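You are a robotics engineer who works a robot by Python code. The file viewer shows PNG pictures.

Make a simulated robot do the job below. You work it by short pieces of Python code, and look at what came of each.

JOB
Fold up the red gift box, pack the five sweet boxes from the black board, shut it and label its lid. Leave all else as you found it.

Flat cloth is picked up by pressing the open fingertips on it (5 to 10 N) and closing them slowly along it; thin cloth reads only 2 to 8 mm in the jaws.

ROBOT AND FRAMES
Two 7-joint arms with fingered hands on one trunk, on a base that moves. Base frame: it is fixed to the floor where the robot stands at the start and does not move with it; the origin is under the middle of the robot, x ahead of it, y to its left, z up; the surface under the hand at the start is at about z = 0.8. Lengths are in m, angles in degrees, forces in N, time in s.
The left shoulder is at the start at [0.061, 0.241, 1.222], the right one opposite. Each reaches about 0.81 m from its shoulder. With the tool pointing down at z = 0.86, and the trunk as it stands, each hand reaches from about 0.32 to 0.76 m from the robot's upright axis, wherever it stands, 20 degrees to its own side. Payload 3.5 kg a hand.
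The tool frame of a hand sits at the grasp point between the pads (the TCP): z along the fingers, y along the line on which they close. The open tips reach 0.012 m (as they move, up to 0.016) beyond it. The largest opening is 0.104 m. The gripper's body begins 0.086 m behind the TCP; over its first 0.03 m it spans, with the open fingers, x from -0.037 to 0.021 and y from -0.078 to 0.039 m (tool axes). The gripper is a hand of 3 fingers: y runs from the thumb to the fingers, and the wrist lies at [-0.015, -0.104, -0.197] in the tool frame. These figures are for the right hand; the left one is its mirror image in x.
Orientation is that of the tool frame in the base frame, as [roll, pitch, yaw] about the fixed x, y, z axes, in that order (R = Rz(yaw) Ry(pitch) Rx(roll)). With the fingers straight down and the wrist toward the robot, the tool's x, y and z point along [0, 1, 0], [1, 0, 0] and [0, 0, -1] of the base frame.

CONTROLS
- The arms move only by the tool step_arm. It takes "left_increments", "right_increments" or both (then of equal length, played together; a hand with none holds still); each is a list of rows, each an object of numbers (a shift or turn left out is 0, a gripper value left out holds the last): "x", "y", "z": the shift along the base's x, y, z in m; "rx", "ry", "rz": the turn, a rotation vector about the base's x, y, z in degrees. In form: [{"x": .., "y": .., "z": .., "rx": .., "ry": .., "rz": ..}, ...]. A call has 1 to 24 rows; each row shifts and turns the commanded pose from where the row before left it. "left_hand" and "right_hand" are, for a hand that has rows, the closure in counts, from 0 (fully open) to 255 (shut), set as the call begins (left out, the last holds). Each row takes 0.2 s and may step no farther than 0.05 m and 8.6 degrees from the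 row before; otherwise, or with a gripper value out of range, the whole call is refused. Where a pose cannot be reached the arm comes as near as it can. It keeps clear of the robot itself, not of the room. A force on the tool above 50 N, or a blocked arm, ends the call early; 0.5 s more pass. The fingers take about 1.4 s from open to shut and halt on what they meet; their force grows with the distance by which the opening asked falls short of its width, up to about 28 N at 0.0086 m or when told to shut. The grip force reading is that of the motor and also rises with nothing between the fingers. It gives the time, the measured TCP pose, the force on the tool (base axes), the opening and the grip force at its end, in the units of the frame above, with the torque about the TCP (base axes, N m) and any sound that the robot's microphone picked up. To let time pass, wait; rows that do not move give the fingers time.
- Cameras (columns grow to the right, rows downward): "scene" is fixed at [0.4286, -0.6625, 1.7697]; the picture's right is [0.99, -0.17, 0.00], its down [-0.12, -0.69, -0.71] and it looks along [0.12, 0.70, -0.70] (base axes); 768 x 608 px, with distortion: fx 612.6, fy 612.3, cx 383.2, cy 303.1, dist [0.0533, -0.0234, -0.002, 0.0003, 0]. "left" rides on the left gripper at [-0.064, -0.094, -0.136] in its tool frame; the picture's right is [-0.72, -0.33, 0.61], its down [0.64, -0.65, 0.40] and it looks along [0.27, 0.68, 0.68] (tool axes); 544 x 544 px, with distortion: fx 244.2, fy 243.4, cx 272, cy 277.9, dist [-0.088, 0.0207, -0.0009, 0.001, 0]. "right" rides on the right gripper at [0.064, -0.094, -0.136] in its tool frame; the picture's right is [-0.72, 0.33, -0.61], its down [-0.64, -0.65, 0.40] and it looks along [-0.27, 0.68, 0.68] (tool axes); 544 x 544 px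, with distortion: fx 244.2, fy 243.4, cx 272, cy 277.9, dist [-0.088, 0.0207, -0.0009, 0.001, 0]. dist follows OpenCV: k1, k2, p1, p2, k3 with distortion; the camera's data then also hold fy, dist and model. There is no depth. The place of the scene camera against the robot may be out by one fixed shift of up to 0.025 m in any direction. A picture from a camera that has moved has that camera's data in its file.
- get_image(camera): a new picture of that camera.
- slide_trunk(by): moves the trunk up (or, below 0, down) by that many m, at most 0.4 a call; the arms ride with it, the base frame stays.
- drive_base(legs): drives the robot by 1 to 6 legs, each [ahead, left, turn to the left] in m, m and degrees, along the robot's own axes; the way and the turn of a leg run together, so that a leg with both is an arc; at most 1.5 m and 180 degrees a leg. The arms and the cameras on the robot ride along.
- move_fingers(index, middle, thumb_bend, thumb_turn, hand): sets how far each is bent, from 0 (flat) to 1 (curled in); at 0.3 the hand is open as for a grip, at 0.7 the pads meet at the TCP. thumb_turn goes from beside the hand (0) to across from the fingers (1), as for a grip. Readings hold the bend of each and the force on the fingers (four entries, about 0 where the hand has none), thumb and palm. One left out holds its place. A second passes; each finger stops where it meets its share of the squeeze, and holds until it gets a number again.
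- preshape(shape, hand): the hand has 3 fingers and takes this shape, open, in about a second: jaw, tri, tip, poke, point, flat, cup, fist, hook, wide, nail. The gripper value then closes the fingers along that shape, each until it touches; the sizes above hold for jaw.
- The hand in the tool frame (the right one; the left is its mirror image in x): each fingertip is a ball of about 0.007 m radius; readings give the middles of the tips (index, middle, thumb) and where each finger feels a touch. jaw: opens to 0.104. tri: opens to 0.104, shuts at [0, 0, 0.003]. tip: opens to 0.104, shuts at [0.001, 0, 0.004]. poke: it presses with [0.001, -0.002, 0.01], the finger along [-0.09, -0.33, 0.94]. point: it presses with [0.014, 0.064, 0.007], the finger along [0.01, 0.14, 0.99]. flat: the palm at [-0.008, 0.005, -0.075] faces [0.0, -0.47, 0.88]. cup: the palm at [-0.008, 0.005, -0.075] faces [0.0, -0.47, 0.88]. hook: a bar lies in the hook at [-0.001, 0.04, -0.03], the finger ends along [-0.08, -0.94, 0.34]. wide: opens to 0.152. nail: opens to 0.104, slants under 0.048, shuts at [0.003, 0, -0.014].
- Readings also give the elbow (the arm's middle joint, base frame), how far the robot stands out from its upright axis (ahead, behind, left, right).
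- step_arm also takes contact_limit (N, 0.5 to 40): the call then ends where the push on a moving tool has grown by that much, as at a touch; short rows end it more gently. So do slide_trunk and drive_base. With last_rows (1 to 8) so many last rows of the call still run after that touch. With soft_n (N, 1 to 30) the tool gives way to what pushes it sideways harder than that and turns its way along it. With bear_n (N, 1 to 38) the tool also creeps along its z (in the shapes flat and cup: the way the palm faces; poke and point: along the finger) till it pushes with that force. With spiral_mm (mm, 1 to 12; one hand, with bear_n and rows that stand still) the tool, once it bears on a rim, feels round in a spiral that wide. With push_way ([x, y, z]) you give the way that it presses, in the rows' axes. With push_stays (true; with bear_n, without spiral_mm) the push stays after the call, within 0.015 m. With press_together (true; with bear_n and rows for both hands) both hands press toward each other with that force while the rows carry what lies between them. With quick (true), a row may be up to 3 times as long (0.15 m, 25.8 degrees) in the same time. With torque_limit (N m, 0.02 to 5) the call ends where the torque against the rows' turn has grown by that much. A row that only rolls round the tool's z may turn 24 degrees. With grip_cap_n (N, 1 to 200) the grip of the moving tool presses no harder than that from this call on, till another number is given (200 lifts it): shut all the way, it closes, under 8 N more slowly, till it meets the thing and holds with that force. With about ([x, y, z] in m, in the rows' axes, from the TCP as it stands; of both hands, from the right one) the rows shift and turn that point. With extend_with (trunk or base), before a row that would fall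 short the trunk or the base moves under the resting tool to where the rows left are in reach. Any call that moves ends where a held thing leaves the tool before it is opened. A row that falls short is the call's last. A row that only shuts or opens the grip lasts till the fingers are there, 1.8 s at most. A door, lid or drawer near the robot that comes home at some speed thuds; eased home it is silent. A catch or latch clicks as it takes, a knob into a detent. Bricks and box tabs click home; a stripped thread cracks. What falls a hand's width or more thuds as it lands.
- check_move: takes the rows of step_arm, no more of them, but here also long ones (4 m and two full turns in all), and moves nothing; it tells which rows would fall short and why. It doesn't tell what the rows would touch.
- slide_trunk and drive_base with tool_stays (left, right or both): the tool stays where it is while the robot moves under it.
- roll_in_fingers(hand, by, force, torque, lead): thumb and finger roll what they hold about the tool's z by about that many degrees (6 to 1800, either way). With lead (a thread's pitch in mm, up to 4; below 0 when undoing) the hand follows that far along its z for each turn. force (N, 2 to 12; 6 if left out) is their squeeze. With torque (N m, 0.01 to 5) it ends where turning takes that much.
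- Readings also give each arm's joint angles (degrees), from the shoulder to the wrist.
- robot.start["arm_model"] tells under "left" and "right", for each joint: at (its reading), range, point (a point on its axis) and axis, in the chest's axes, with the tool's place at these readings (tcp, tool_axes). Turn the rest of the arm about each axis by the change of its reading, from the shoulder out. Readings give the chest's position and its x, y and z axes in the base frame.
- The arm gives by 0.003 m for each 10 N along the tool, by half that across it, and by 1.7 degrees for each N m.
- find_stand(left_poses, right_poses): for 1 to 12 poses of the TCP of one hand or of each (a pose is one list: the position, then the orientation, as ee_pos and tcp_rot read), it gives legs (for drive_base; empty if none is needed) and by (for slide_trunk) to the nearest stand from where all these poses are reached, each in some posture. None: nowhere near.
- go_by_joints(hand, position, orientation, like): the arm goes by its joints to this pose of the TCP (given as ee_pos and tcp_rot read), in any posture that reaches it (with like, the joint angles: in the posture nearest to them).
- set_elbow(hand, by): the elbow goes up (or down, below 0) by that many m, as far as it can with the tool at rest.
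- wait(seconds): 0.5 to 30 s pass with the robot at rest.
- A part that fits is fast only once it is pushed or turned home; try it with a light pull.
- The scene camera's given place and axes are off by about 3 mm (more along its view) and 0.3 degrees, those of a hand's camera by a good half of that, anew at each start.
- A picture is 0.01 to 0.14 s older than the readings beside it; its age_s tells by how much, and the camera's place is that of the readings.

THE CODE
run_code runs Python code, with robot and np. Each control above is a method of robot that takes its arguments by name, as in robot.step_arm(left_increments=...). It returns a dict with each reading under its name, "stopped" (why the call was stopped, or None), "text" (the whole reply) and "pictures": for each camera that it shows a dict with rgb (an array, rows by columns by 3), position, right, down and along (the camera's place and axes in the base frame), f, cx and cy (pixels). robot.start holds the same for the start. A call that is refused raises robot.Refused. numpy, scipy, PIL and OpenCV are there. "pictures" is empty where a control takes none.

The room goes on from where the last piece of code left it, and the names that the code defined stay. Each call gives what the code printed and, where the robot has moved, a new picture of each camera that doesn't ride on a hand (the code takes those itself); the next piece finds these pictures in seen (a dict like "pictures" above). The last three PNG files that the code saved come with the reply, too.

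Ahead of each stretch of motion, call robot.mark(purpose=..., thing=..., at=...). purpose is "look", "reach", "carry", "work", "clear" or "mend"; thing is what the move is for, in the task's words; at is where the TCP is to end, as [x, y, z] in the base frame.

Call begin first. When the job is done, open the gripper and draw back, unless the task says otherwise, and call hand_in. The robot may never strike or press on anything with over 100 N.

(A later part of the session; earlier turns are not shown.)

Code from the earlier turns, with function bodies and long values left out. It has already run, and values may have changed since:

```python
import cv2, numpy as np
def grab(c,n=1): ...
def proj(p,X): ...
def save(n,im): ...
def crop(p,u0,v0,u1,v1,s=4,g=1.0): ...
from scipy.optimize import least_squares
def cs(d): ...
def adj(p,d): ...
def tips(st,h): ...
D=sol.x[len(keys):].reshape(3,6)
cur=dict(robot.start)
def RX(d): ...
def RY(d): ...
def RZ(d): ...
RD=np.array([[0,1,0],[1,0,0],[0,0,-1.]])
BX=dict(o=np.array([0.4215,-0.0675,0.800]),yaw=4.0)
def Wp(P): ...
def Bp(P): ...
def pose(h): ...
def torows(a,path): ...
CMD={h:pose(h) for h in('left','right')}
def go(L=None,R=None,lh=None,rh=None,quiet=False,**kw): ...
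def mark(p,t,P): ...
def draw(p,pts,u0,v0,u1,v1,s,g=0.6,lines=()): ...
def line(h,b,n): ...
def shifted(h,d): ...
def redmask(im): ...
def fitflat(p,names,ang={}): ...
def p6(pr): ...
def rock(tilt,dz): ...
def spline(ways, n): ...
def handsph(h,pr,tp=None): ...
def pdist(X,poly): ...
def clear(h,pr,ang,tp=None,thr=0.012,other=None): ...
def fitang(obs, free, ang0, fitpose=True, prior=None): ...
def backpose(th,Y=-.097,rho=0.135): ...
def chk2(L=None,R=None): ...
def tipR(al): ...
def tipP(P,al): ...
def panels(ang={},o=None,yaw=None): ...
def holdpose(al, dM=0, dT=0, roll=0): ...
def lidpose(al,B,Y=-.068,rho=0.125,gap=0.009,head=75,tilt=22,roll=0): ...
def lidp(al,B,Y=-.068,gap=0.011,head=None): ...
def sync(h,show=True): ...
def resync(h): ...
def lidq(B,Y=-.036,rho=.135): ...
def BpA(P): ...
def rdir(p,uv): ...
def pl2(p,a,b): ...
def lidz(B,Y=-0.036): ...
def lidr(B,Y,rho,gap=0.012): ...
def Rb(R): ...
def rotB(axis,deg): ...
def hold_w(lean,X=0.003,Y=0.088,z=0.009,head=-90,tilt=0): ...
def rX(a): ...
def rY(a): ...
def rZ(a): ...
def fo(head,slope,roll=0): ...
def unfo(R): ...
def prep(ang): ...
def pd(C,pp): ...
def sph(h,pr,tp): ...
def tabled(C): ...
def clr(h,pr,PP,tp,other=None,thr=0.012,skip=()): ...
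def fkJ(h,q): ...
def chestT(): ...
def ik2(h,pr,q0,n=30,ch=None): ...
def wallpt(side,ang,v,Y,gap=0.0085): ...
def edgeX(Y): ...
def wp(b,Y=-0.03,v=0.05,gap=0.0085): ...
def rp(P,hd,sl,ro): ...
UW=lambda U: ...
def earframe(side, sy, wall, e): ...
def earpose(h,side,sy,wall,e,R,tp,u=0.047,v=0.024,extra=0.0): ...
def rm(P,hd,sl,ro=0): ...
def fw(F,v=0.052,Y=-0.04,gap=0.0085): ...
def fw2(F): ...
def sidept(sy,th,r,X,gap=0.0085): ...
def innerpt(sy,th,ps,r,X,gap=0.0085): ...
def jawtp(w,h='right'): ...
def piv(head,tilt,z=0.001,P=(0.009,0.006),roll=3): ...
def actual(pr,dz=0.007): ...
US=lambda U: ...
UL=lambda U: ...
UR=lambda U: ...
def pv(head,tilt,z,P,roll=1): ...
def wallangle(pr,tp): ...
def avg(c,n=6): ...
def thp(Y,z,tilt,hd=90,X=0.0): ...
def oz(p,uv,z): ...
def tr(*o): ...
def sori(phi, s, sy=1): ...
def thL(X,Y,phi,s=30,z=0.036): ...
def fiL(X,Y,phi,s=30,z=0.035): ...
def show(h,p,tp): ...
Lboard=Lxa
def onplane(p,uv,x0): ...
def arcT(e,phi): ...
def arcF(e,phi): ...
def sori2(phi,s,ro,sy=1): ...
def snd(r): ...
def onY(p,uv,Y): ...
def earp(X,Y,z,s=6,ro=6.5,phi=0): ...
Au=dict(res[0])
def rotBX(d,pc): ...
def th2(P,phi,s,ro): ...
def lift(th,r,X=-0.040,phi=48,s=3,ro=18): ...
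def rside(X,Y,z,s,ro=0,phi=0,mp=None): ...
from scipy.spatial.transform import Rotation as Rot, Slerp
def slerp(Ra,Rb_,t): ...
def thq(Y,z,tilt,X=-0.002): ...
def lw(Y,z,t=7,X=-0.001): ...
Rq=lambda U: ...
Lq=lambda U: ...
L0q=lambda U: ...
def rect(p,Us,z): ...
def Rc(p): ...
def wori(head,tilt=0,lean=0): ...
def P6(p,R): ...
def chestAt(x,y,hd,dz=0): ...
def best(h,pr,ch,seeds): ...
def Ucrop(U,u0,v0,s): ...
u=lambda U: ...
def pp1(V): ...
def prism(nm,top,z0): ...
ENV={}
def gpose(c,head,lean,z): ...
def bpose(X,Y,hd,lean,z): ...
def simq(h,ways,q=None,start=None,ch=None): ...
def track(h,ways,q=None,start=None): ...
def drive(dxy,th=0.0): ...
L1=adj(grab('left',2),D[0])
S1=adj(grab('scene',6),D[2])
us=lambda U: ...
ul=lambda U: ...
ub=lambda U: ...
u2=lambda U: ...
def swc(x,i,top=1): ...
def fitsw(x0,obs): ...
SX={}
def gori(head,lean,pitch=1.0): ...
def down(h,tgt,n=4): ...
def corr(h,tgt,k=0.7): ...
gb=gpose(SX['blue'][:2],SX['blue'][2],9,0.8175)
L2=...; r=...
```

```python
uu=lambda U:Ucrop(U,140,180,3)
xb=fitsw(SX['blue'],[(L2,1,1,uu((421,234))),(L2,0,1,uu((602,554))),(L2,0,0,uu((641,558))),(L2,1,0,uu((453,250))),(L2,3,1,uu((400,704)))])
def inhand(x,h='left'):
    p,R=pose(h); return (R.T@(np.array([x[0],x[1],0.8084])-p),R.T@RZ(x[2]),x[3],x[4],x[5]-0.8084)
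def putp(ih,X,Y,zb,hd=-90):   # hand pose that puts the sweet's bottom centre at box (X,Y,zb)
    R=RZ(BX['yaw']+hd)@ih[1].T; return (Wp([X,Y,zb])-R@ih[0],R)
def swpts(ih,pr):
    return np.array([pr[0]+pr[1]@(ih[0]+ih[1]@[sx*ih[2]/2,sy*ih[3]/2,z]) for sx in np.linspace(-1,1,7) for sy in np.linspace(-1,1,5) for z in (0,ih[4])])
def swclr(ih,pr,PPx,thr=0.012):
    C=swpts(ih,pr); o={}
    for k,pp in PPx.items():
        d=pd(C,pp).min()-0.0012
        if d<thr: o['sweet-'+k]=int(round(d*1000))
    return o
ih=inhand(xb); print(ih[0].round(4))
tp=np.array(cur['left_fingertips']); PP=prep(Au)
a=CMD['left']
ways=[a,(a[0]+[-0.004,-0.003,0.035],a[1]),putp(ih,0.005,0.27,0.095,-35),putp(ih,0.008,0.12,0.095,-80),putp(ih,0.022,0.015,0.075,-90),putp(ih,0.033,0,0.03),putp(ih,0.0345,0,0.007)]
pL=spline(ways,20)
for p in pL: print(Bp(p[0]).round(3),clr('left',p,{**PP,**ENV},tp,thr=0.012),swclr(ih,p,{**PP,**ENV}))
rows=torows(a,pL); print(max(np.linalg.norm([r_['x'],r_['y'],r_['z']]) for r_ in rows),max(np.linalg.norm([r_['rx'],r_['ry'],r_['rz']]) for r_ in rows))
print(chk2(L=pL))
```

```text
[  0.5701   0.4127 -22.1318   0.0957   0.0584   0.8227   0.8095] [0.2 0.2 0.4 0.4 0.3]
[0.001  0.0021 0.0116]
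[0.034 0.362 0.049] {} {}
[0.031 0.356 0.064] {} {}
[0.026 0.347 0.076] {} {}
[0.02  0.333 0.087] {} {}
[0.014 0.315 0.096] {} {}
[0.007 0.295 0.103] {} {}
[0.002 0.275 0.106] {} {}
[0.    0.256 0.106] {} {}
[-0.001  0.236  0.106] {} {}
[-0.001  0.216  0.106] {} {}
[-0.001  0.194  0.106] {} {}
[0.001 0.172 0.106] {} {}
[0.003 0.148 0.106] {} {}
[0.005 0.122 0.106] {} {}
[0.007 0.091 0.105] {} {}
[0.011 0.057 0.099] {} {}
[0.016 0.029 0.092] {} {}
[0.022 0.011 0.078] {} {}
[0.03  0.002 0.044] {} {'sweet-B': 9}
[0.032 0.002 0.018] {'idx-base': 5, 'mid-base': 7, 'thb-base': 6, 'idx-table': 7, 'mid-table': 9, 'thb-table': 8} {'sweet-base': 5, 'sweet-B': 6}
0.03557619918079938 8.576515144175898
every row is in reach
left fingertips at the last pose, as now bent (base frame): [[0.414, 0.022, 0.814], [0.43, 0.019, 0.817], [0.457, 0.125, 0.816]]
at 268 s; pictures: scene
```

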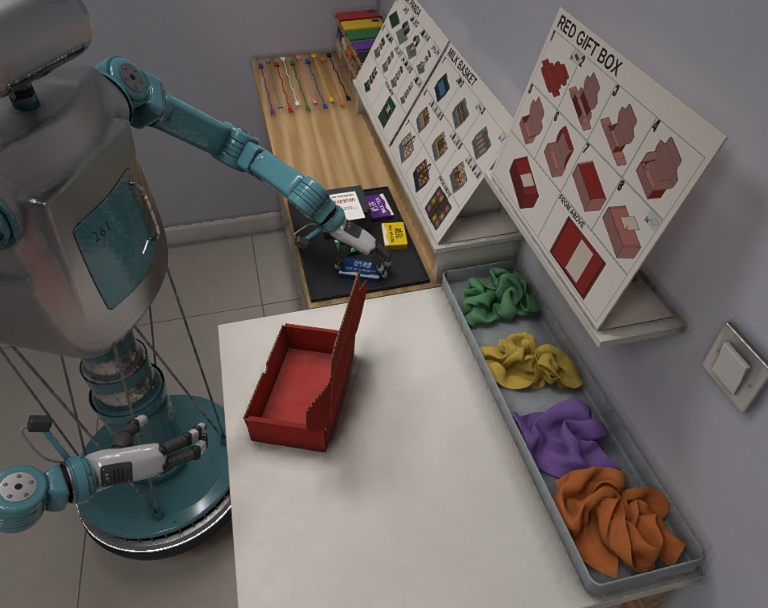

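```python
from scipy.interpolate import PchipInterpolator
def flow(ways,vp=0.036,vr=7.8,e0=2.0,e1=2.0,n=None):
    P=np.array([w[0] for w in ways]); Rs=Rot.from_matrix(np.array([w[1] for w in ways]))
    d=np.maximum(np.linalg.norm(np.diff(P,axis=0),axis=1)/vp,np.degrees((Rs[1:]*Rs[:-1].inv()).magnitude())/vr)+1e-3
    t=np.r_[0,np.cumsum(d)]; tt=np.linspace(0,t[-1],400)
    Rm=Rs[len(ways)//2]; rv=(Rs*Rm.inv()).as_rotvec()
    fp=PchipInterpolator(t,P); fr=PchipInterpolator(t,rv)
    Pd=fp(tt); Rd=Rot.from_rotvec(fr(tt))*Rm
    c=np.r_[0,np.cumsum(np.maximum(np.linalg.norm(np.diff(Pd,axis=0),axis=1)/vp,np.degrees((Rd[1:]*Rd[:-1].inv()).magnitude())/vr)+1e-9)]
    n=n or max(1,int(np.ceil(c[-1]+(e0+e1)/2)))
    x=np.linspace(0,n,n*20+1); v=np.minimum(1,np.minimum((x+1e-6)/max(e0,1e-6),(n-x+1e-6)/max(e1,1e-6)))
    s=np.r_[0,np.cumsum((v[1:]+v[:-1])/2)]; s=s[20::20]/s[-1]*c[-1]; tk=np.interp(s,c,tt)
    return [(fp(k),(Rot.from_rotvec(fr(k))*Rm).as_matrix()) for k in tk]
def worst(h,path,PPx,tp,ih=None,thr=0.012,other=None):
    w={}
    for i,p in enumerate(path):
        o=clr(h,p,PPx,tp,other,thr)
        if ih: o.update(swclr(ih,p,PPx,thr))
        for k,v in o.items():
            if v<w.get(k,(99,))[0]: w[k]=(v,i)
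    return w
pL=flow(ways); print(len(pL),worst('left',pL,{**PP,**ENV},tp,ih)); print([Bp(p[0]).round(3).tolist() for p in pL])
mark('carry','blue sweet box',putp(ih,0.0345,0,0.003)[0])
r=go(L=pL,lh=255,grip_cap_n=14)
L2=adj(grab('left'),D[0]); Sx=adj(grab('scene'),D[2]); Rx=adj(grab('right'),D[1])
def swlines(ih,pr):
    C=[pr[0]+pr[1]@(ih[0]+ih[1]@[sx*ih[2]/2,sy*ih[3]/2,ih[4]]) for sx,sy in((-1,-1),(1,-1),(1,1),(-1,1))]; return [(C[i],C[(i+1)%4]) for i in range(4)]
def boxlines(keys=('base',)): return [(v[i],v[(i+1)%len(v)]) for k,v in panels(Au).items() if k in keys for i in range(len(v))]
save('l.png',draw(L2,[],100,120,480,520,3,0.7,swlines(ih,pose('left'))+boxlines()))
```

```text
19 {'idx-board': (10, 0), 'mid-board': (12, 0), 'thb-board': (10, 0), 'sweet-board': (8, 0), 'sweet-B': (6, 18), 'idx-base': (5, 18), 'mid-base': (7, 18), 'thb-base': (6, 18), 'idx-table': (7, 18), 'mid-table': (9, 18), 'thb-table': (8, 18), 'sweet-base': (5, 18)}
[[0.035, 0.364, 0.029], [0.033, 0.361, 0.055], [0.024, 0.342, 0.08], [0.016, 0.322, 0.092], [0.01, 0.303, 0.1], [0.004, 0.283, 0.105], [0.001, 0.262, 0.106], [-0.001, 0.241, 0.106], [-0.001, 0.221, 0.106], [-0.001, 0.2, 0.106], [0.0, 0.177, 0.106], [0.003, 0.148, 0.106], [0.005, 0.114, 0.106], [0.009, 0.079, 0.103], [0.013, 0.046, 0.097], [0.02, 0.015, 0.084], [0.029, 0.003, 0.053], [0.031, 0.002, 0.027], [0.032, 0.002, 0.018]]
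left joints allow a turn about the tool's z of: [10.0, -100.0]
L B [ 0.0304 -0.0002  0.0191] rot [179.2, -9.3, -19.9] F [0.5, -0.5, 0.0] w 0.0939 gf 13.9 ff [6.9, 5.2, 0.1, 0.1, 11.9, 0.1] q [ 65  -5 -74  47  78 -49 -54]
   tipsB [[0.0259, -0.0532, 0.015], [0.0421, -0.0518, 0.0174], [0.0304, 0.0544, 0.0157]] bend [0.34, 0.35, 0.32, 0.98] cmd-meas [ 0.002   0.0018 -0.0008]
at 273 s; pictures: scene, l.png
```

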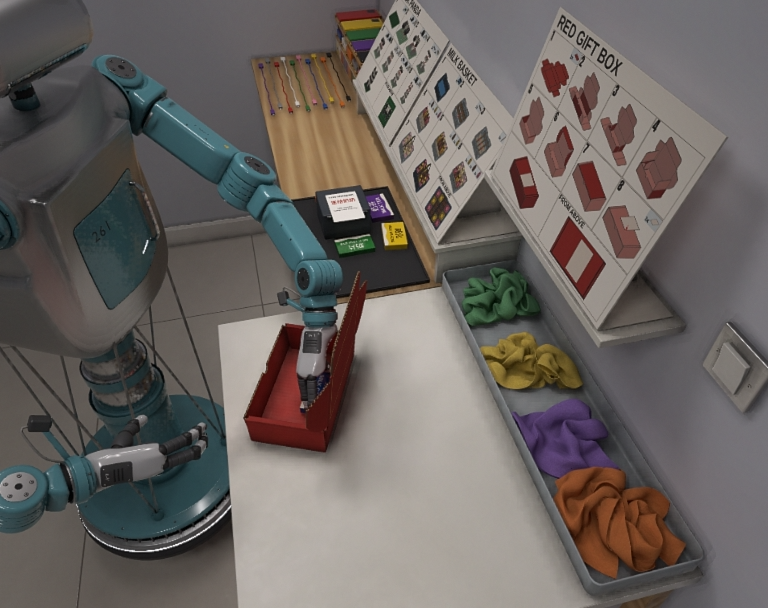

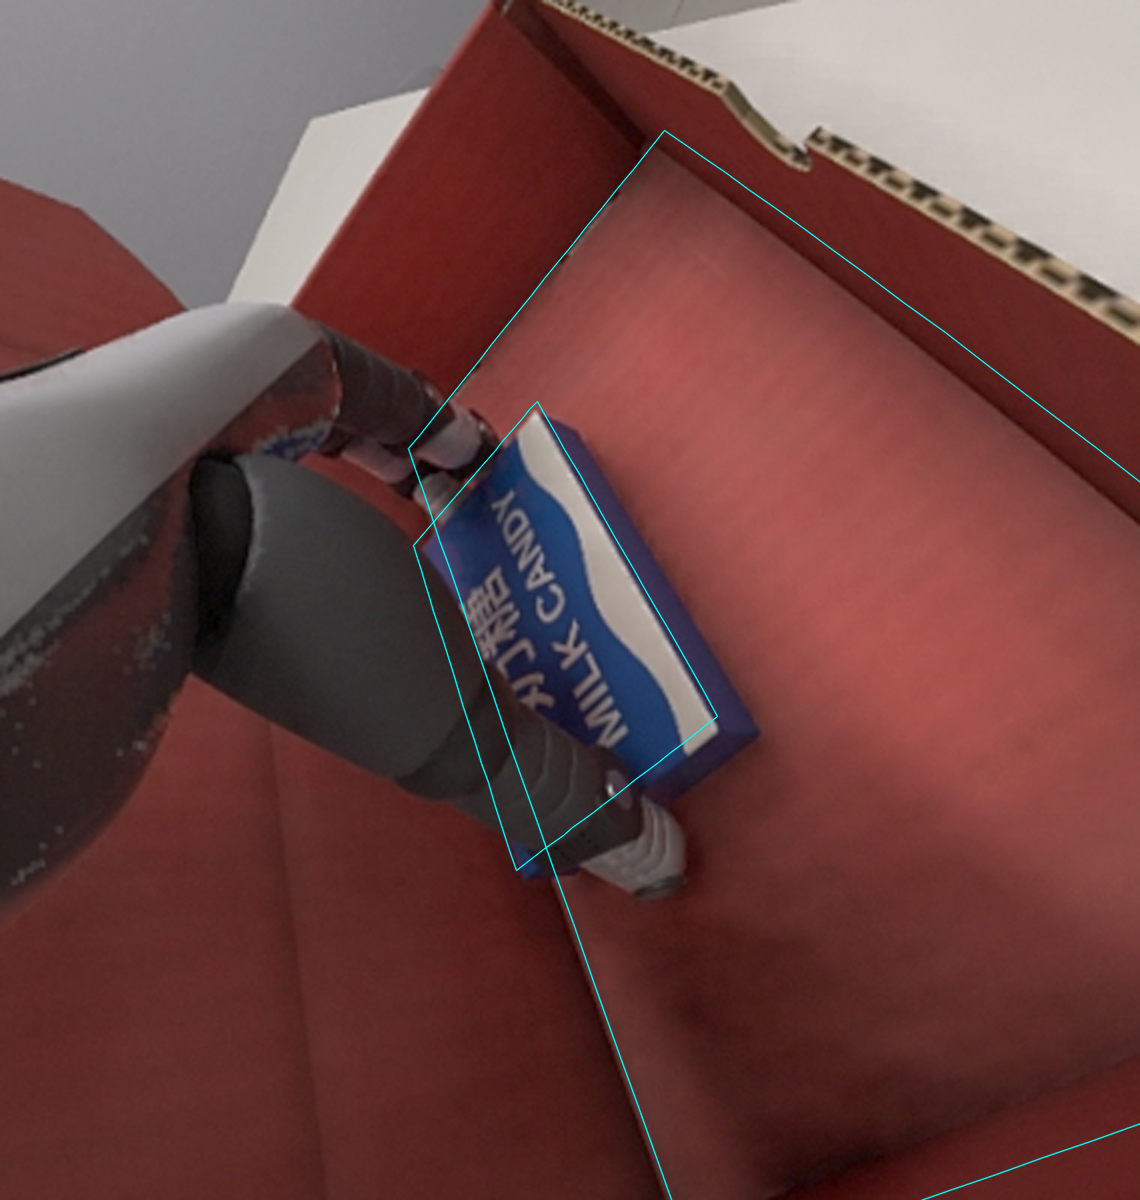

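```python
def setdown(dz,dX=0,dY=0,lim=2.0):
    r=go(L=line('left',shifted('left',[dX,dY,-dz]),2),contact_limit=lim); resync('left'); return r
r=setdown(0.008,0.002,0.0015)
pr=pose('left'); print('bottom centre',Bp(pr[0]+pr[1]@ih[0]).round(4))
def gposeo(x,head,lean,z,off=0.0):
    c=np.array([x[0],x[1],0])+RZ(head)@[0,-off,0]; return gpose(c,head,lean,z)
tw2=np.array([[-0.0063,0.064,-0.0005],[0.0105,0.064,0.001],[0.0005,-0.065,-0.002]])
E2={k:v for k,v in ENV.items() if k!='board'}
for lean,off in((9,0.008),(9,0.012),(12,0.008),(12,0.012)):
    g=gposeo(SX['green'],6,lean,0.8175,off); print(lean,off,clr('left',g,E2,tw2,thr=0.02),clr('left',g,E2,tp,thr=0.02))
```

```text
STOP: stopped in row 2 (left hand): the force on the tool changed by as much as was asked; the commanded pose now lies on the row's line, as far along as the tool got
left joints allow a turn about the tool's z of: [10.0, -100.0] | stopped in row 2 (left hand): the force on the tool changed by as much as was asked; the commanded pose now lies on the row's line, as far along as the tool got
L B [0.032  0.0008 0.0157] rot [179.4, -9.3, -19.9] F [0.4, 0.9, 1.2] w 0.0939 gf 14.1 ff [6.6, 5.1, 0.0, 0.0, 12.1, 0.0] q [ 65  -5 -74  46  78 -48 -54]
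   tipsB [[0.0276, -0.0522, 0.0114], [0.0438, -0.0508, 0.0138], [0.0331, 0.0556, 0.0111]] bend [0.34, 0.35, 0.32, 0.98] cmd-meas [0. 0. 0.]
bottom centre [ 0.0349 -0.0014  0.0044]
9 0.008 {'midP-label': 12, 'palm-label': 18} {'midP-label': 11, 'palm-label': 18}
9 0.012 {'midP-label': 15} {'midP-label': 14}
12 0.008 {'midP-label': 15} {'midP-label': 14}
12 0.012 {'midP-label': 19} {'midP-label': 18}
at 274 s; pictures: scene
```

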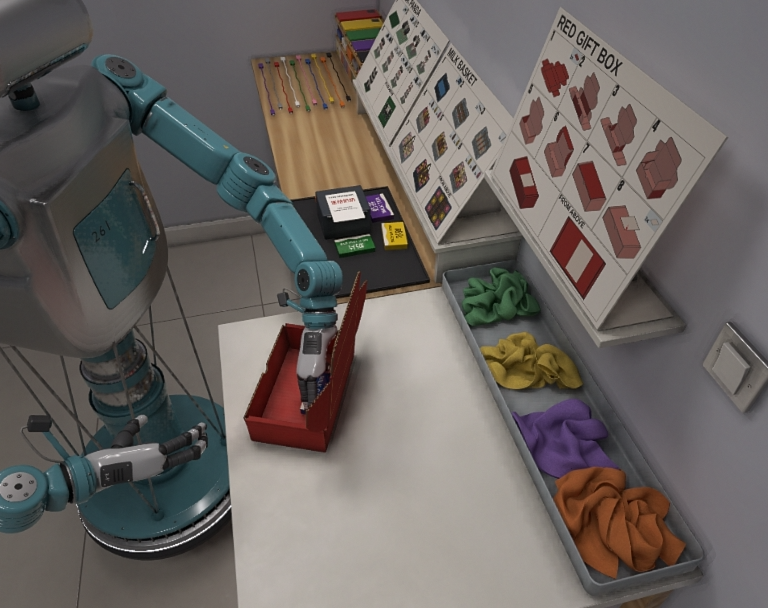

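```python
gg=gposeo(SX['green'][:2]+[-0.001,0],6,10,0.8172,0.008)
upv=-gg[1][:,2]
a=CMD['left']; ua=-a[1][:,2]
ways=[a,(a[0]+ua*0.05,a[1]),bpose(0.008,0.03,-88,9,0.098),bpose(0.0,0.15,-65,9,0.105),bpose(-0.005,0.29,-15,10,0.095),(gg[0]+upv*0.06+[0,-0.018,0],gg[1]),(gg[0]+upv*0.022,gg[1])]
pL=[a]+flow(ways,e0=1.5); print(len(pL),worst('left',pL,{**PP,**ENV},tw2,thr=0.015)); print(chk2(L=pL))
mark('clear','blue sweet box',ways[2][0])
if len(pL)<=24:
    mark('reach','green sweet box',gg[0])
    r=go(L=pL,lh=76)
    L2=adj(grab('left'),D[0])
    def sxl(x): return [(swc(x,i),swc(x,(i+1)%4)) for i in range(4)]
    save('l.png',draw(L2,tips(cur,'left'),100,120,480,520,3,0.7,sxl(SX['green'])+sxl(SX['yellow'])))
```

```text
23 {'idx-base': (8, 0), 'mid-base': (9, 0), 'thb-base': (8, 0), 'idx-table': (10, 0), 'mid-table': (11, 0), 'thb-table': (10, 0)}
every row is in reach
left fingertips at the last pose, as now bent (base frame): [[0.618, 0.491, 0.837], [0.615, 0.508, 0.84], [0.51, 0.487, 0.837]]
left joints allow a turn about the tool's z of: [160.0, -50.0]
L B [0.0034 0.4395 0.0386] rot [179.2, -9.8, 95.7] F [-0.6, -0.1, -0.5] w 0.1072 gf 0.0 ff [0.1, 0.1, 0.1, 0.0, 0.0, 0.0] q [ 46  49 -60 104  19 -84  72]
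   tipsB [[0.0599, 0.4605, 0.0364], [0.0532, 0.476, 0.0384], [-0.051, 0.4124, 0.0366]] bend [0.31, 0.29, 0.34, 0.97] cmd-meas [-0.0005 -0.0004  0.0025]
at 280 s; pictures: scene, l.png
```

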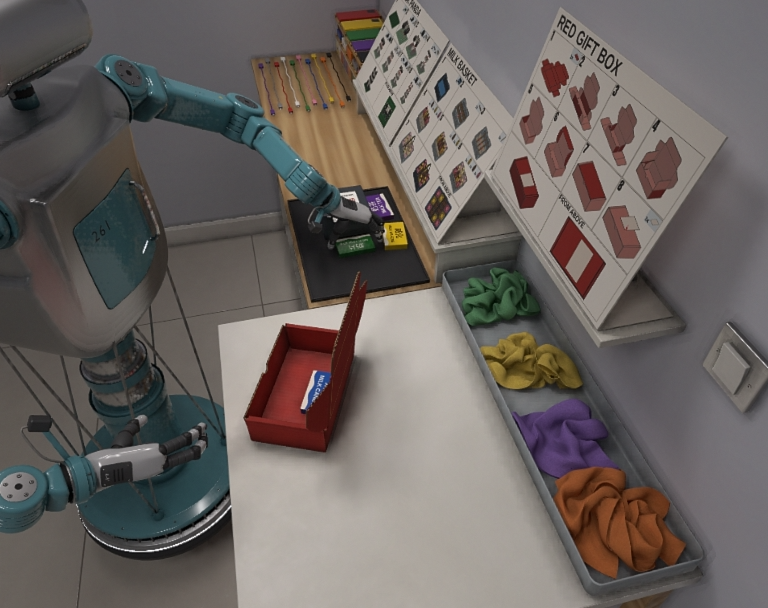

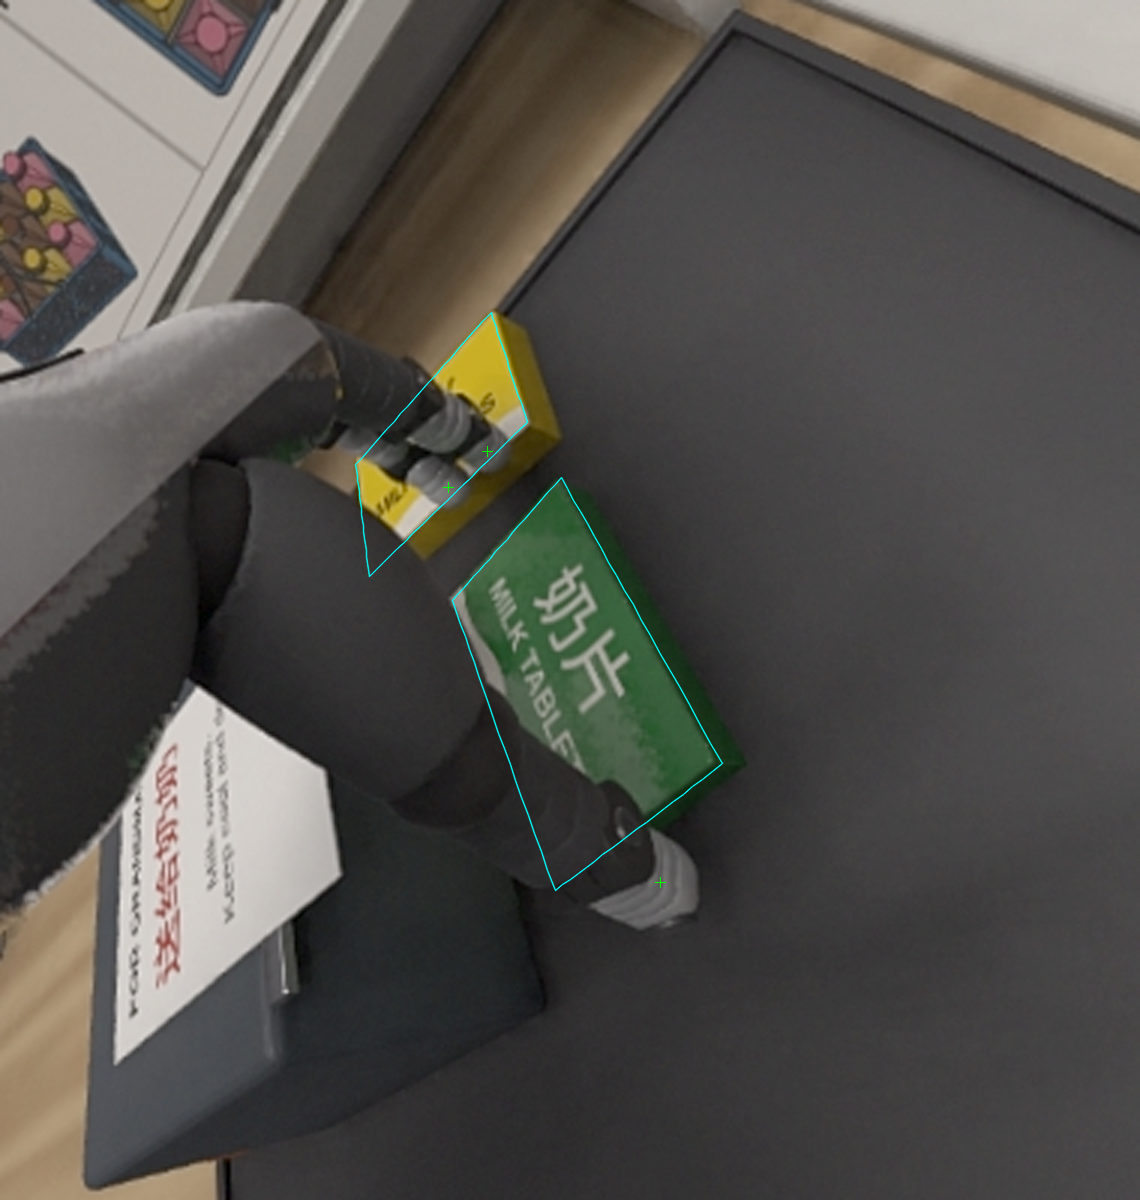

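```python
Lgreen=L2
def grip(g,x,name,cap=14):
    mark('reach',name,g[0])
    r=go(L=down('left',corr('left',g),2),quiet=True)
    e=pose('left')[0]-g[0]; print('err',e.round(4),'F',cur['left_wrist_force'],r.get('stopped'))
    if r.get('stopped') or np.linalg.norm(e)>0.004 or np.linalg.norm(cur['left_wrist_force'])>5: return None
    r=go(L=[CMD['left']],lh=255,grip_cap_n=cap); print(cur.get('left_touch'))
    ih=inhand(x); c=(np.array(cur['left_fingertips'])[:2,1].mean()+cur['left_fingertips'][2][1])/2
    ih[0][1]=c+0.0003; ih[0][2]+=0.0007
    return ih if abs(cur['left_width']-x[3])<0.006 and cur['left_finger forces'][4]>1.0 else None
ih=grip(gg,SX['green'],'green sweet box')
if ih:
    tp=np.array(cur['left_fingertips']); a=CMD['left']
    ways=[a,(a[0]+[0,-0.012,0.022],a[1]),(a[0]+[-0.005,-0.05,0.05],RZ(-6)@a[1]),putp(ih,0.005,0.27,0.095,-25),putp(ih,0.008,0.12,0.095,-75),putp(ih,0.022,0.015,0.078,-90),putp(ih,0.034,0,0.04),putp(ih,0.036,0,0.022)]
    pL=flow(ways); w=worst('left',pL,{**PP,**ENV},tp,ih); print(len(pL),w); t=chk2(L=pL); print(t[:200])
    if 'every row' in t and min(v[0] for k,v in w.items() if 'board' not in k)>2:
        mark('carry','green sweet box',putp(ih,0.036,0,0.018)[0])
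        r=go(L=pL)
        if not r.get('stopped'):
            pr=pose('left'); c=Bp(pr[0]+pr[1]@ih[0]); print('bottom centre',c.round(4))
            r=setdown(c[2]-0.015,0.035-c[0],0)
            pr=pose('left'); print('bottom centre',Bp(pr[0]+pr[1]@ih[0]).round(4))
L2=adj(grab('left'),D[0])
save('l.png',draw(L2,[],100,120,480,520,3,0.7,(swlines(ih,pose('left')) if ih else [])+boxlines()))
```

```text
err [ 0.0001 -0.0012  0.0023] F [-0.2, -0.3, -0.1] None
left joints allow a turn about the tool's z of: [150.0, -120.0]
L B [0.0023 0.4416 0.0219] rot [179.2, -9.8, 95.6] F [0.6, 0.7, 0.8] w 0.0887 gf 14.0 ff [6.9, 3.8, 0.1, 0.0, 10.7, 0.1] q [ 45  48 -61 102  17 -82  73]
   tipsB [[0.0489, 0.4591, 0.0171], [0.0422, 0.4736, 0.0204], [-0.0427, 0.42, 0.0175]] bend [0.37, 0.37, 0.36, 0.98] cmd-meas [-0.0006  0.0008 -0.0006]
[[-0.0059, 0.0449, 0.0001], [0.0109, 0.0453, 0.0037], [-0.0003, -0.0439, -0.0001]]
21 {'idx-board': (9, 0), 'thb-board': (8, 0), 'sweet-board': (5, 0), 'sweet-B': (7, 20)}
every row is in reach
left fingertips at the last pose, as now bent (base frame): [[0.409, 0.028, 0.832], [0.425, 0.022, 0.835], [0.451, 0.119, 0.832]]
left joints allow a turn about the tool's z of: [20.0, -110.0]
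L B [0.0254 0.0003 0.0353] rot [179.0, -9.8, -21.2] F [-0.2, 0.0, 0.2] w 0.0861 gf 14.0 ff [8.0, 4.4, 0.1, 0.0, 12.6, 0.1] q [ 66  -2 -76  54  78 -49 -50]
   tipsB [[0.0201, -0.0486, 0.0312], [0.036, -0.0498, 0.034], [0.0274, 0.0507, 0.0314]] bend [0.38, 0.37, 0.37, 0.99] cmd-meas [0.0001 0.0002 0.0014]
bottom centre [ 0.036  -0.0003  0.0206]
STOP: stopped in row 2 (left hand): the force on the tool changed by as much as was asked; the commanded pose now lies on the row's line, as far along as the tool got
left joints allow a turn about the tool's z of: [20.0, -110.0] | stopped in row 2 (left hand): the force on the tool changed by as much as was asked; the commanded pose now lies on the row's line, as far along as the tool got
L B [ 0.0248 -0.0009  0.031 ] rot [178.9, -9.9, -21.1] F [-0.5, 0.7, 0.4] w 0.0881 gf 13.8 ff [7.4, 4.7, 0.0, 0.0, 12.5, 0.1] q [ 68  -2 -81  53  82 -46 -50]
   tipsB [[0.0197, -0.0507, 0.0261], [0.0359, -0.0496, 0.0301], [0.0275, 0.0494, 0.0259]] bend [0.37, 0.38, 0.36, 0.99] cmd-meas [0. 0. 0.]
bottom centre [ 0.0354 -0.0015  0.0163]
at 288 s; pictures: scene, l.png
```

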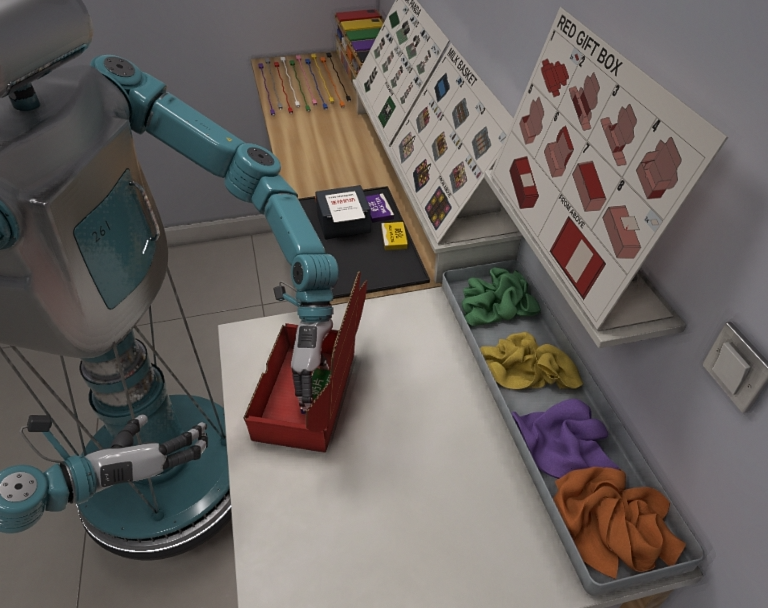

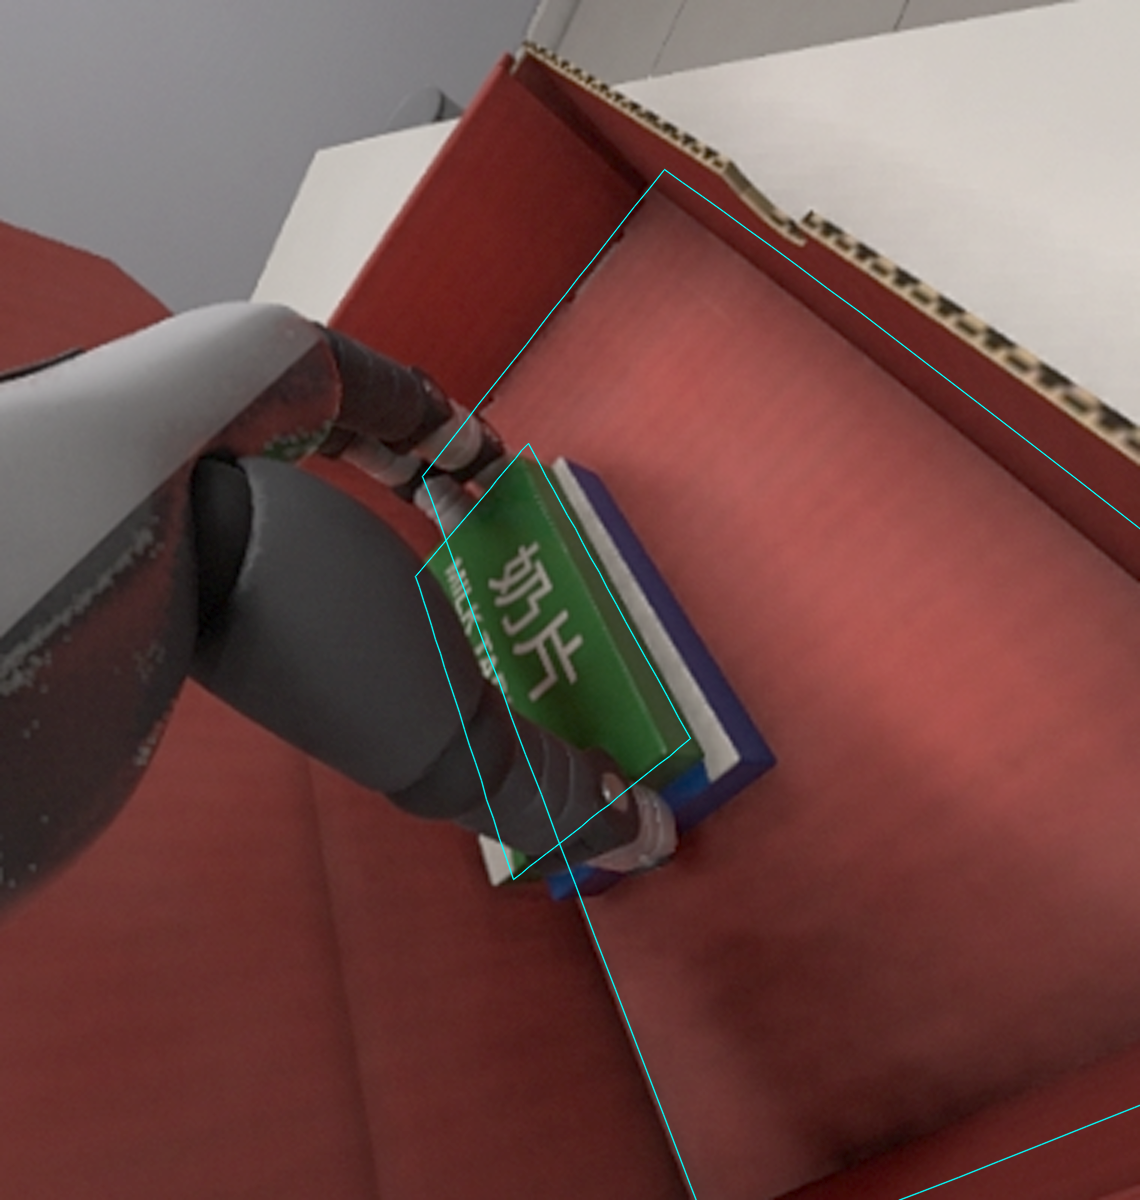

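```python
xs=lambda y:0.725-0.076*(y-0.35)
ENV['shelf']=pp1([[xs(0.32),0.32,0.87],[xs(1.0),1.0,0.87],[xs(1.0)+0.02,1.0,1.3],[xs(0.32)+0.02,0.32,1.3]])
def swprism(nm,x): return prism(nm,[swc(x,i) for i in range(4)],0.808)
SX['purple']=np.array([0.647,0.648,6.3,0.0575,0.103,0.8235,0.8084])
xy=SX['yellow'].copy(); xy[2]=-93.1; xy[3],xy[4]=0.0905,0.0556
gy=gposeo(xy[:2]+[0,-0.0015],xy[2],9,0.817,0.0)
tw3=np.array([[-0.006,0.058,0.003],[0.0105,0.058,0.0035],[0.0005,-0.059,0.001]])
upv=-gy[1][:,2]; a=CMD['left']; ua=-a[1][:,2]
ways=[a,(a[0]+ua*0.04,a[1]),bpose(0.008,0.03,-89,9,0.098),bpose(0.01,0.17,-85,9,0.105),bpose(0.05,0.35,-77,9,0.10),(gy[0]+upv*0.06+[0,-0.02,0],gy[1]),(gy[0]+upv*0.022,gy[1])]
pL=[a]+flow(ways,vp=0.042,e0=1.5); w=worst('left',pL+[gy],{**PP,**ENV,**swprism('pur',SX['purple'])},tw3,thr=0.018); print(len(pL),w); t=chk2(L=pL+[gy]); print(t)
if len(pL)<=23 and 'every row' in t:
    mark('reach','yellow sweet box',gy[0])
    r=go(L=pL,lh=83)
    L2=adj(grab('left'),D[0]); Sx=adj(grab('scene',3),D[2])
    save('l.png',draw(L2,tips(cur,'left'),100,120,480,520,3,0.7,sxl(SX['yellow'])+sxl(SX['purple'])))
```

```text
17 {'flange-shelf': (-1, 17), 'thb-purT': (5, 17), 'thb-pur0': (5, 17), 'idx-board': (1, 17), 'mid-board': (3, 17), 'thb-board': (1, 17), 'thb-pur1': (12, 17)}
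every row is in reach
left fingertips at the last pose, as now bent (base frame): [[0.657, 0.476, 0.815], [0.674, 0.476, 0.818], [0.669, 0.575, 0.816]]
left joints allow a turn about the tool's z of: [0.0, -40.0]
L B [0.0831 0.5045 0.0428] rot [179.2, -8.8, -3.3] F [-0.1, -0.4, 0.2] w 0.1027 gf 0.0 ff [0.0, 0.0, 0.0, 0.1, 0.0, 0.0] q [ 67  40 -61  34 110 -69 -99]
   tipsB [[0.0953, 0.4486, 0.0392], [0.1112, 0.4514, 0.0418], [0.0661, 0.5614, 0.0401]] bend [0.31, 0.31, 0.3, 0.97] cmd-meas [-0.001   0.0011 -0.0018]
at 293 s; pictures: scene, l.png
```

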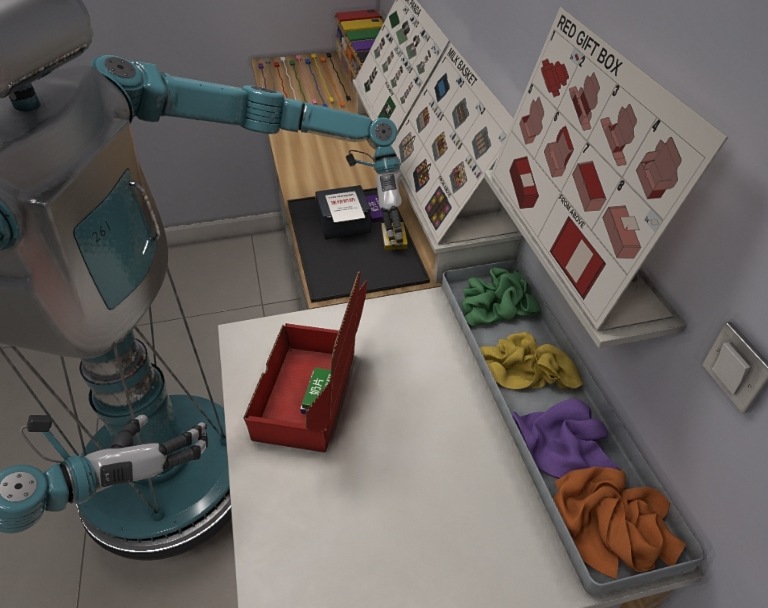

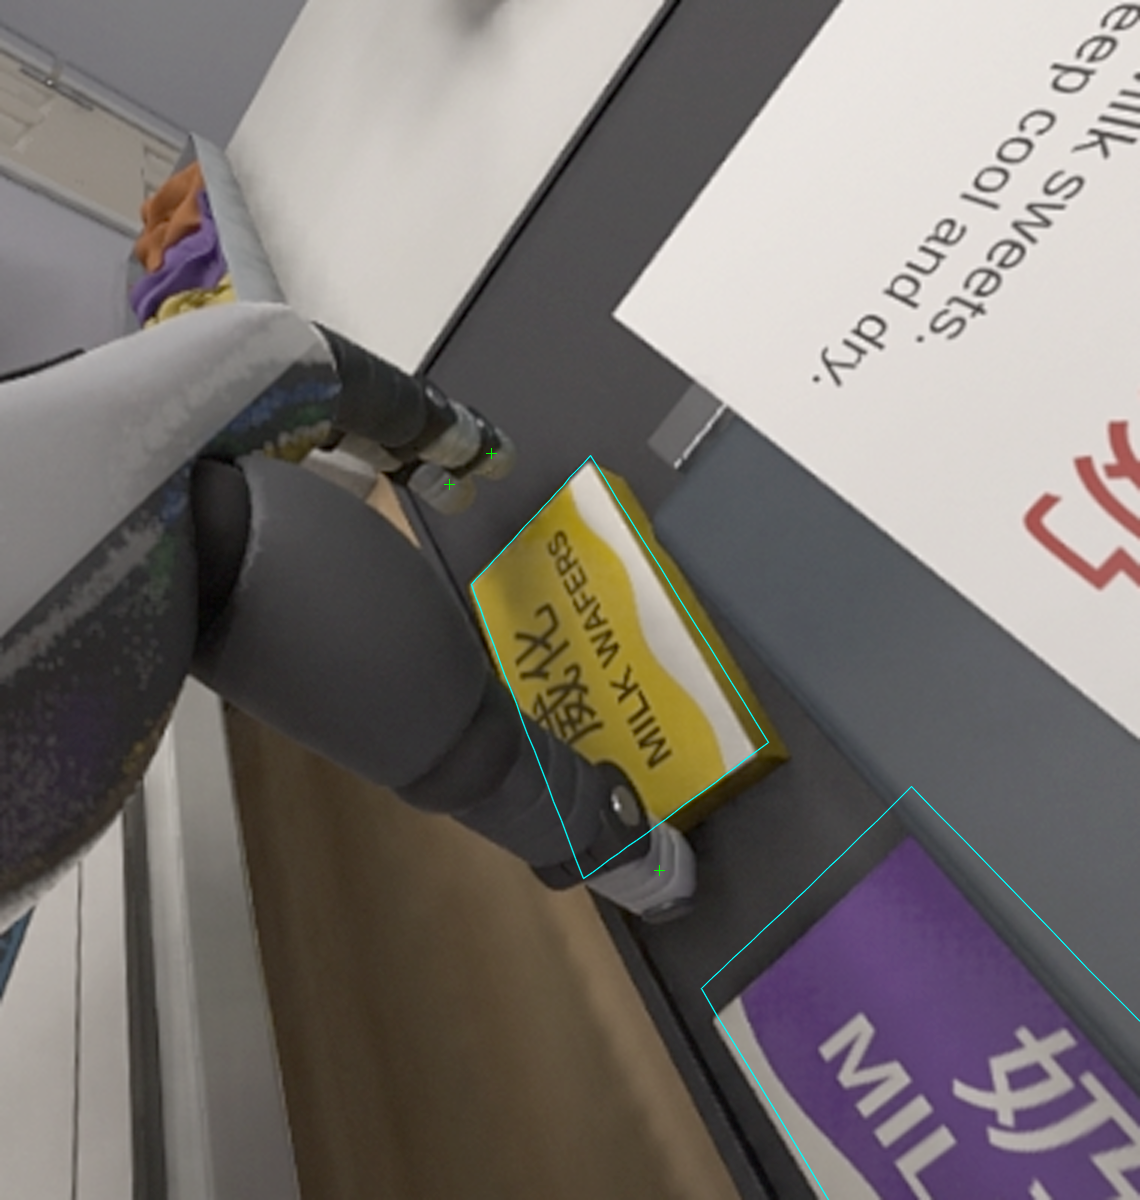

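```python
Lyel=L2; save('l0.png',crop(Lyel,0,0,544,544,2,0.7))
del ENV['shelf']
ENV['shelf']=pp1([[xs(0.32),0.32,0.87],[xs(1.0),1.0,0.87],[xs(1.0),1.0,0.91],[xs(0.32),0.32,0.91]])
def inbox(nm,X,Y,l,w,z0,z1): return prism(nm,[Wp([X+sx*w/2,Y+sy*l/2,z1]) for sx,sy in((-1,-1),(1,-1),(1,1),(-1,1))],0.8005+z0)
PK={**inbox('blue',0.035,-0.001,0.096,0.0585,0.003,0.0173),**inbox('green',0.038,-0.001,0.091,0.055,0.0173,0.031)}
def carry(ih,name,mids,X,zb):
    tp=np.array(cur['left_fingertips'])
    ways=[CMD['left']]+mids+[putp(ih,X,0,zb+0.005)]
    pL=flow(ways,vp=0.04); w=worst('left',pL,{**PP,**ENV,**PK},tp,ih); print(len(pL),w); t=chk2(L=pL); print(t[:200])
    if not('every row' in t and min([v[0] for k,v in w.items() if 'board' not in k and v[1]>0]+[9])>=2): return False
    mark('carry',name,putp(ih,X,0,zb)[0])
    r=go(L=pL)
    if r.get('stopped'): return False
    pr=pose('left'); c=Bp(pr[0]+pr[1]@ih[0]); print('bottom centre',c.round(4))
    r=setdown(c[2]-zb+0.002,X-c[0],0)
    pr=pose('left'); print('bottom centre',Bp(pr[0]+pr[1]@ih[0]).round(4)); return True
xy[:2]+=[0.001,0.001]
gy=gposeo(xy[:2]+[0,-0.0005],xy[2],9,0.817,0.0)
ih=grip(gy,xy,'yellow sweet box')
if ih:
    a=CMD['left']
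    carry(ih,'yellow sweet box',[(a[0]+[-0.003,-0.008,0.025],a[1]),(a[0]+[-0.03,-0.08,0.065],RZ(-3)@a[1]),putp(ih,-0.005,0.2,0.095,-85),putp(ih,-0.024,0.03,0.082,-90),putp(ih,-0.029,0,0.04)],-0.027,0.003)
L2=adj(grab('left'),D[0])
save('l.png',draw(L2,[],100,120,480,520,3,0.7,(swlines(ih,pose('left')) if ih else [])+boxlines()))
```

```text
err [-0.0006  0.0008 -0.001 ] F [-0.5, -0.9, 0.6] None
left joints allow a turn about the tool's z of: [0.0, 0.0]
L B [0.0847 0.5087 0.0187] rot [179.4, -8.8, -2.8] F [-0.1, 0.6, 0.4] w 0.0927 gf 13.8 ff [2.6, 3.2, 0.1, 0.0, 6.1, 0.0] q [  71   29  -63    8  114  -72 -113]
   tipsB [[0.0945, 0.4581, 0.0132], [0.1108, 0.4642, 0.0171], [0.0692, 0.5593, 0.015]] bend [0.34, 0.37, 0.33, 0.98] cmd-meas [-0.0002 -0.0001 -0.0006]
[[-0.0074, 0.0443, -0.0027], [0.0113, 0.0441, 0.0037], [-0.0006, -0.0465, -0.0035]]
18 {'idx-board': (7, 0), 'mid-board': (11, 0), 'thb-board': (7, 0), 'sweet-board': (6, 0), 'sweet-blueT': (5, 16), 'sweet-blue0': (5, 17), 'sweet-blue2': (4, 17), 'sweet-blue3': (4, 17), 'sweet-greenT': (10, 16), 'sweet-green0': (9, 17), 'sweet-green2': (9, 17), 'sweet-green3': (8, 17), 'idx-base': (5, 17), 'mid-base': (9, 17), 'thb-base': (6, 17), 'idx-table': (7, 17), 'mid-table': (11, 17), 'thb-table': (8, 17), 'sweet-base': (6, 17)}
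every row is in reach
left fingertips at the last pose, as now bent (base frame): [[0.358, 0.043, 0.814], [0.374, 0.04, 0.818], [0.4, 0.14, 0.817]]
left joints allow a turn about the tool's z of: [40.0, -100.0]
L B [-0.0294 -0.0004  0.0195] rot [179.8, -8.5, -20.1] F [-0.1, 0.4, -0.1] w 0.0906 gf 14.2 ff [6.2, 5.5, 0.0, 0.1, 11.7, 0.0] q [ 66   4 -85  70  71 -45 -32]
   tipsB [[-0.0336, -0.0504, 0.0141], [-0.0179, -0.0487, 0.0172], [-0.0276, 0.0518, 0.0154]] bend [0.36, 0.38, 0.35, 0.98] cmd-meas [ 0.0002 -0.0004  0.    ]
bottom centre [-0.0274  0.0004  0.008 ]
STOP: stopped in row 2 (left hand): the force on the tool changed by as much as was asked; the commanded pose now lies on the row's line, as far along as the tool got
left joints allow a turn about the tool's z of: [40.0, -100.0] | stopped in row 2 (left hand): the force on the tool changed by as much as was asked; the commanded pose now lies on the row's line, as far along as the tool got
L B [-0.0263  0.0003  0.0149] rot [179.7, -8.5, -20.1] F [-0.4, -0.2, 0.5] w 0.0897 gf 14.3 ff [5.9, 5.5, 0.1, 0.0, 10.8, 0.0] q [ 65   4 -85  69  72 -45 -33]
   tipsB [[-0.0307, -0.0489, 0.0099], [-0.0154, -0.0473, 0.013], [-0.0259, 0.052, 0.012]] bend [0.37, 0.38, 0.35, 0.98] cmd-meas [0. 0. 0.]
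bottom centre [-0.0243  0.0011  0.0034]
at 300 s; pictures: scene, l0.png, l.png
```

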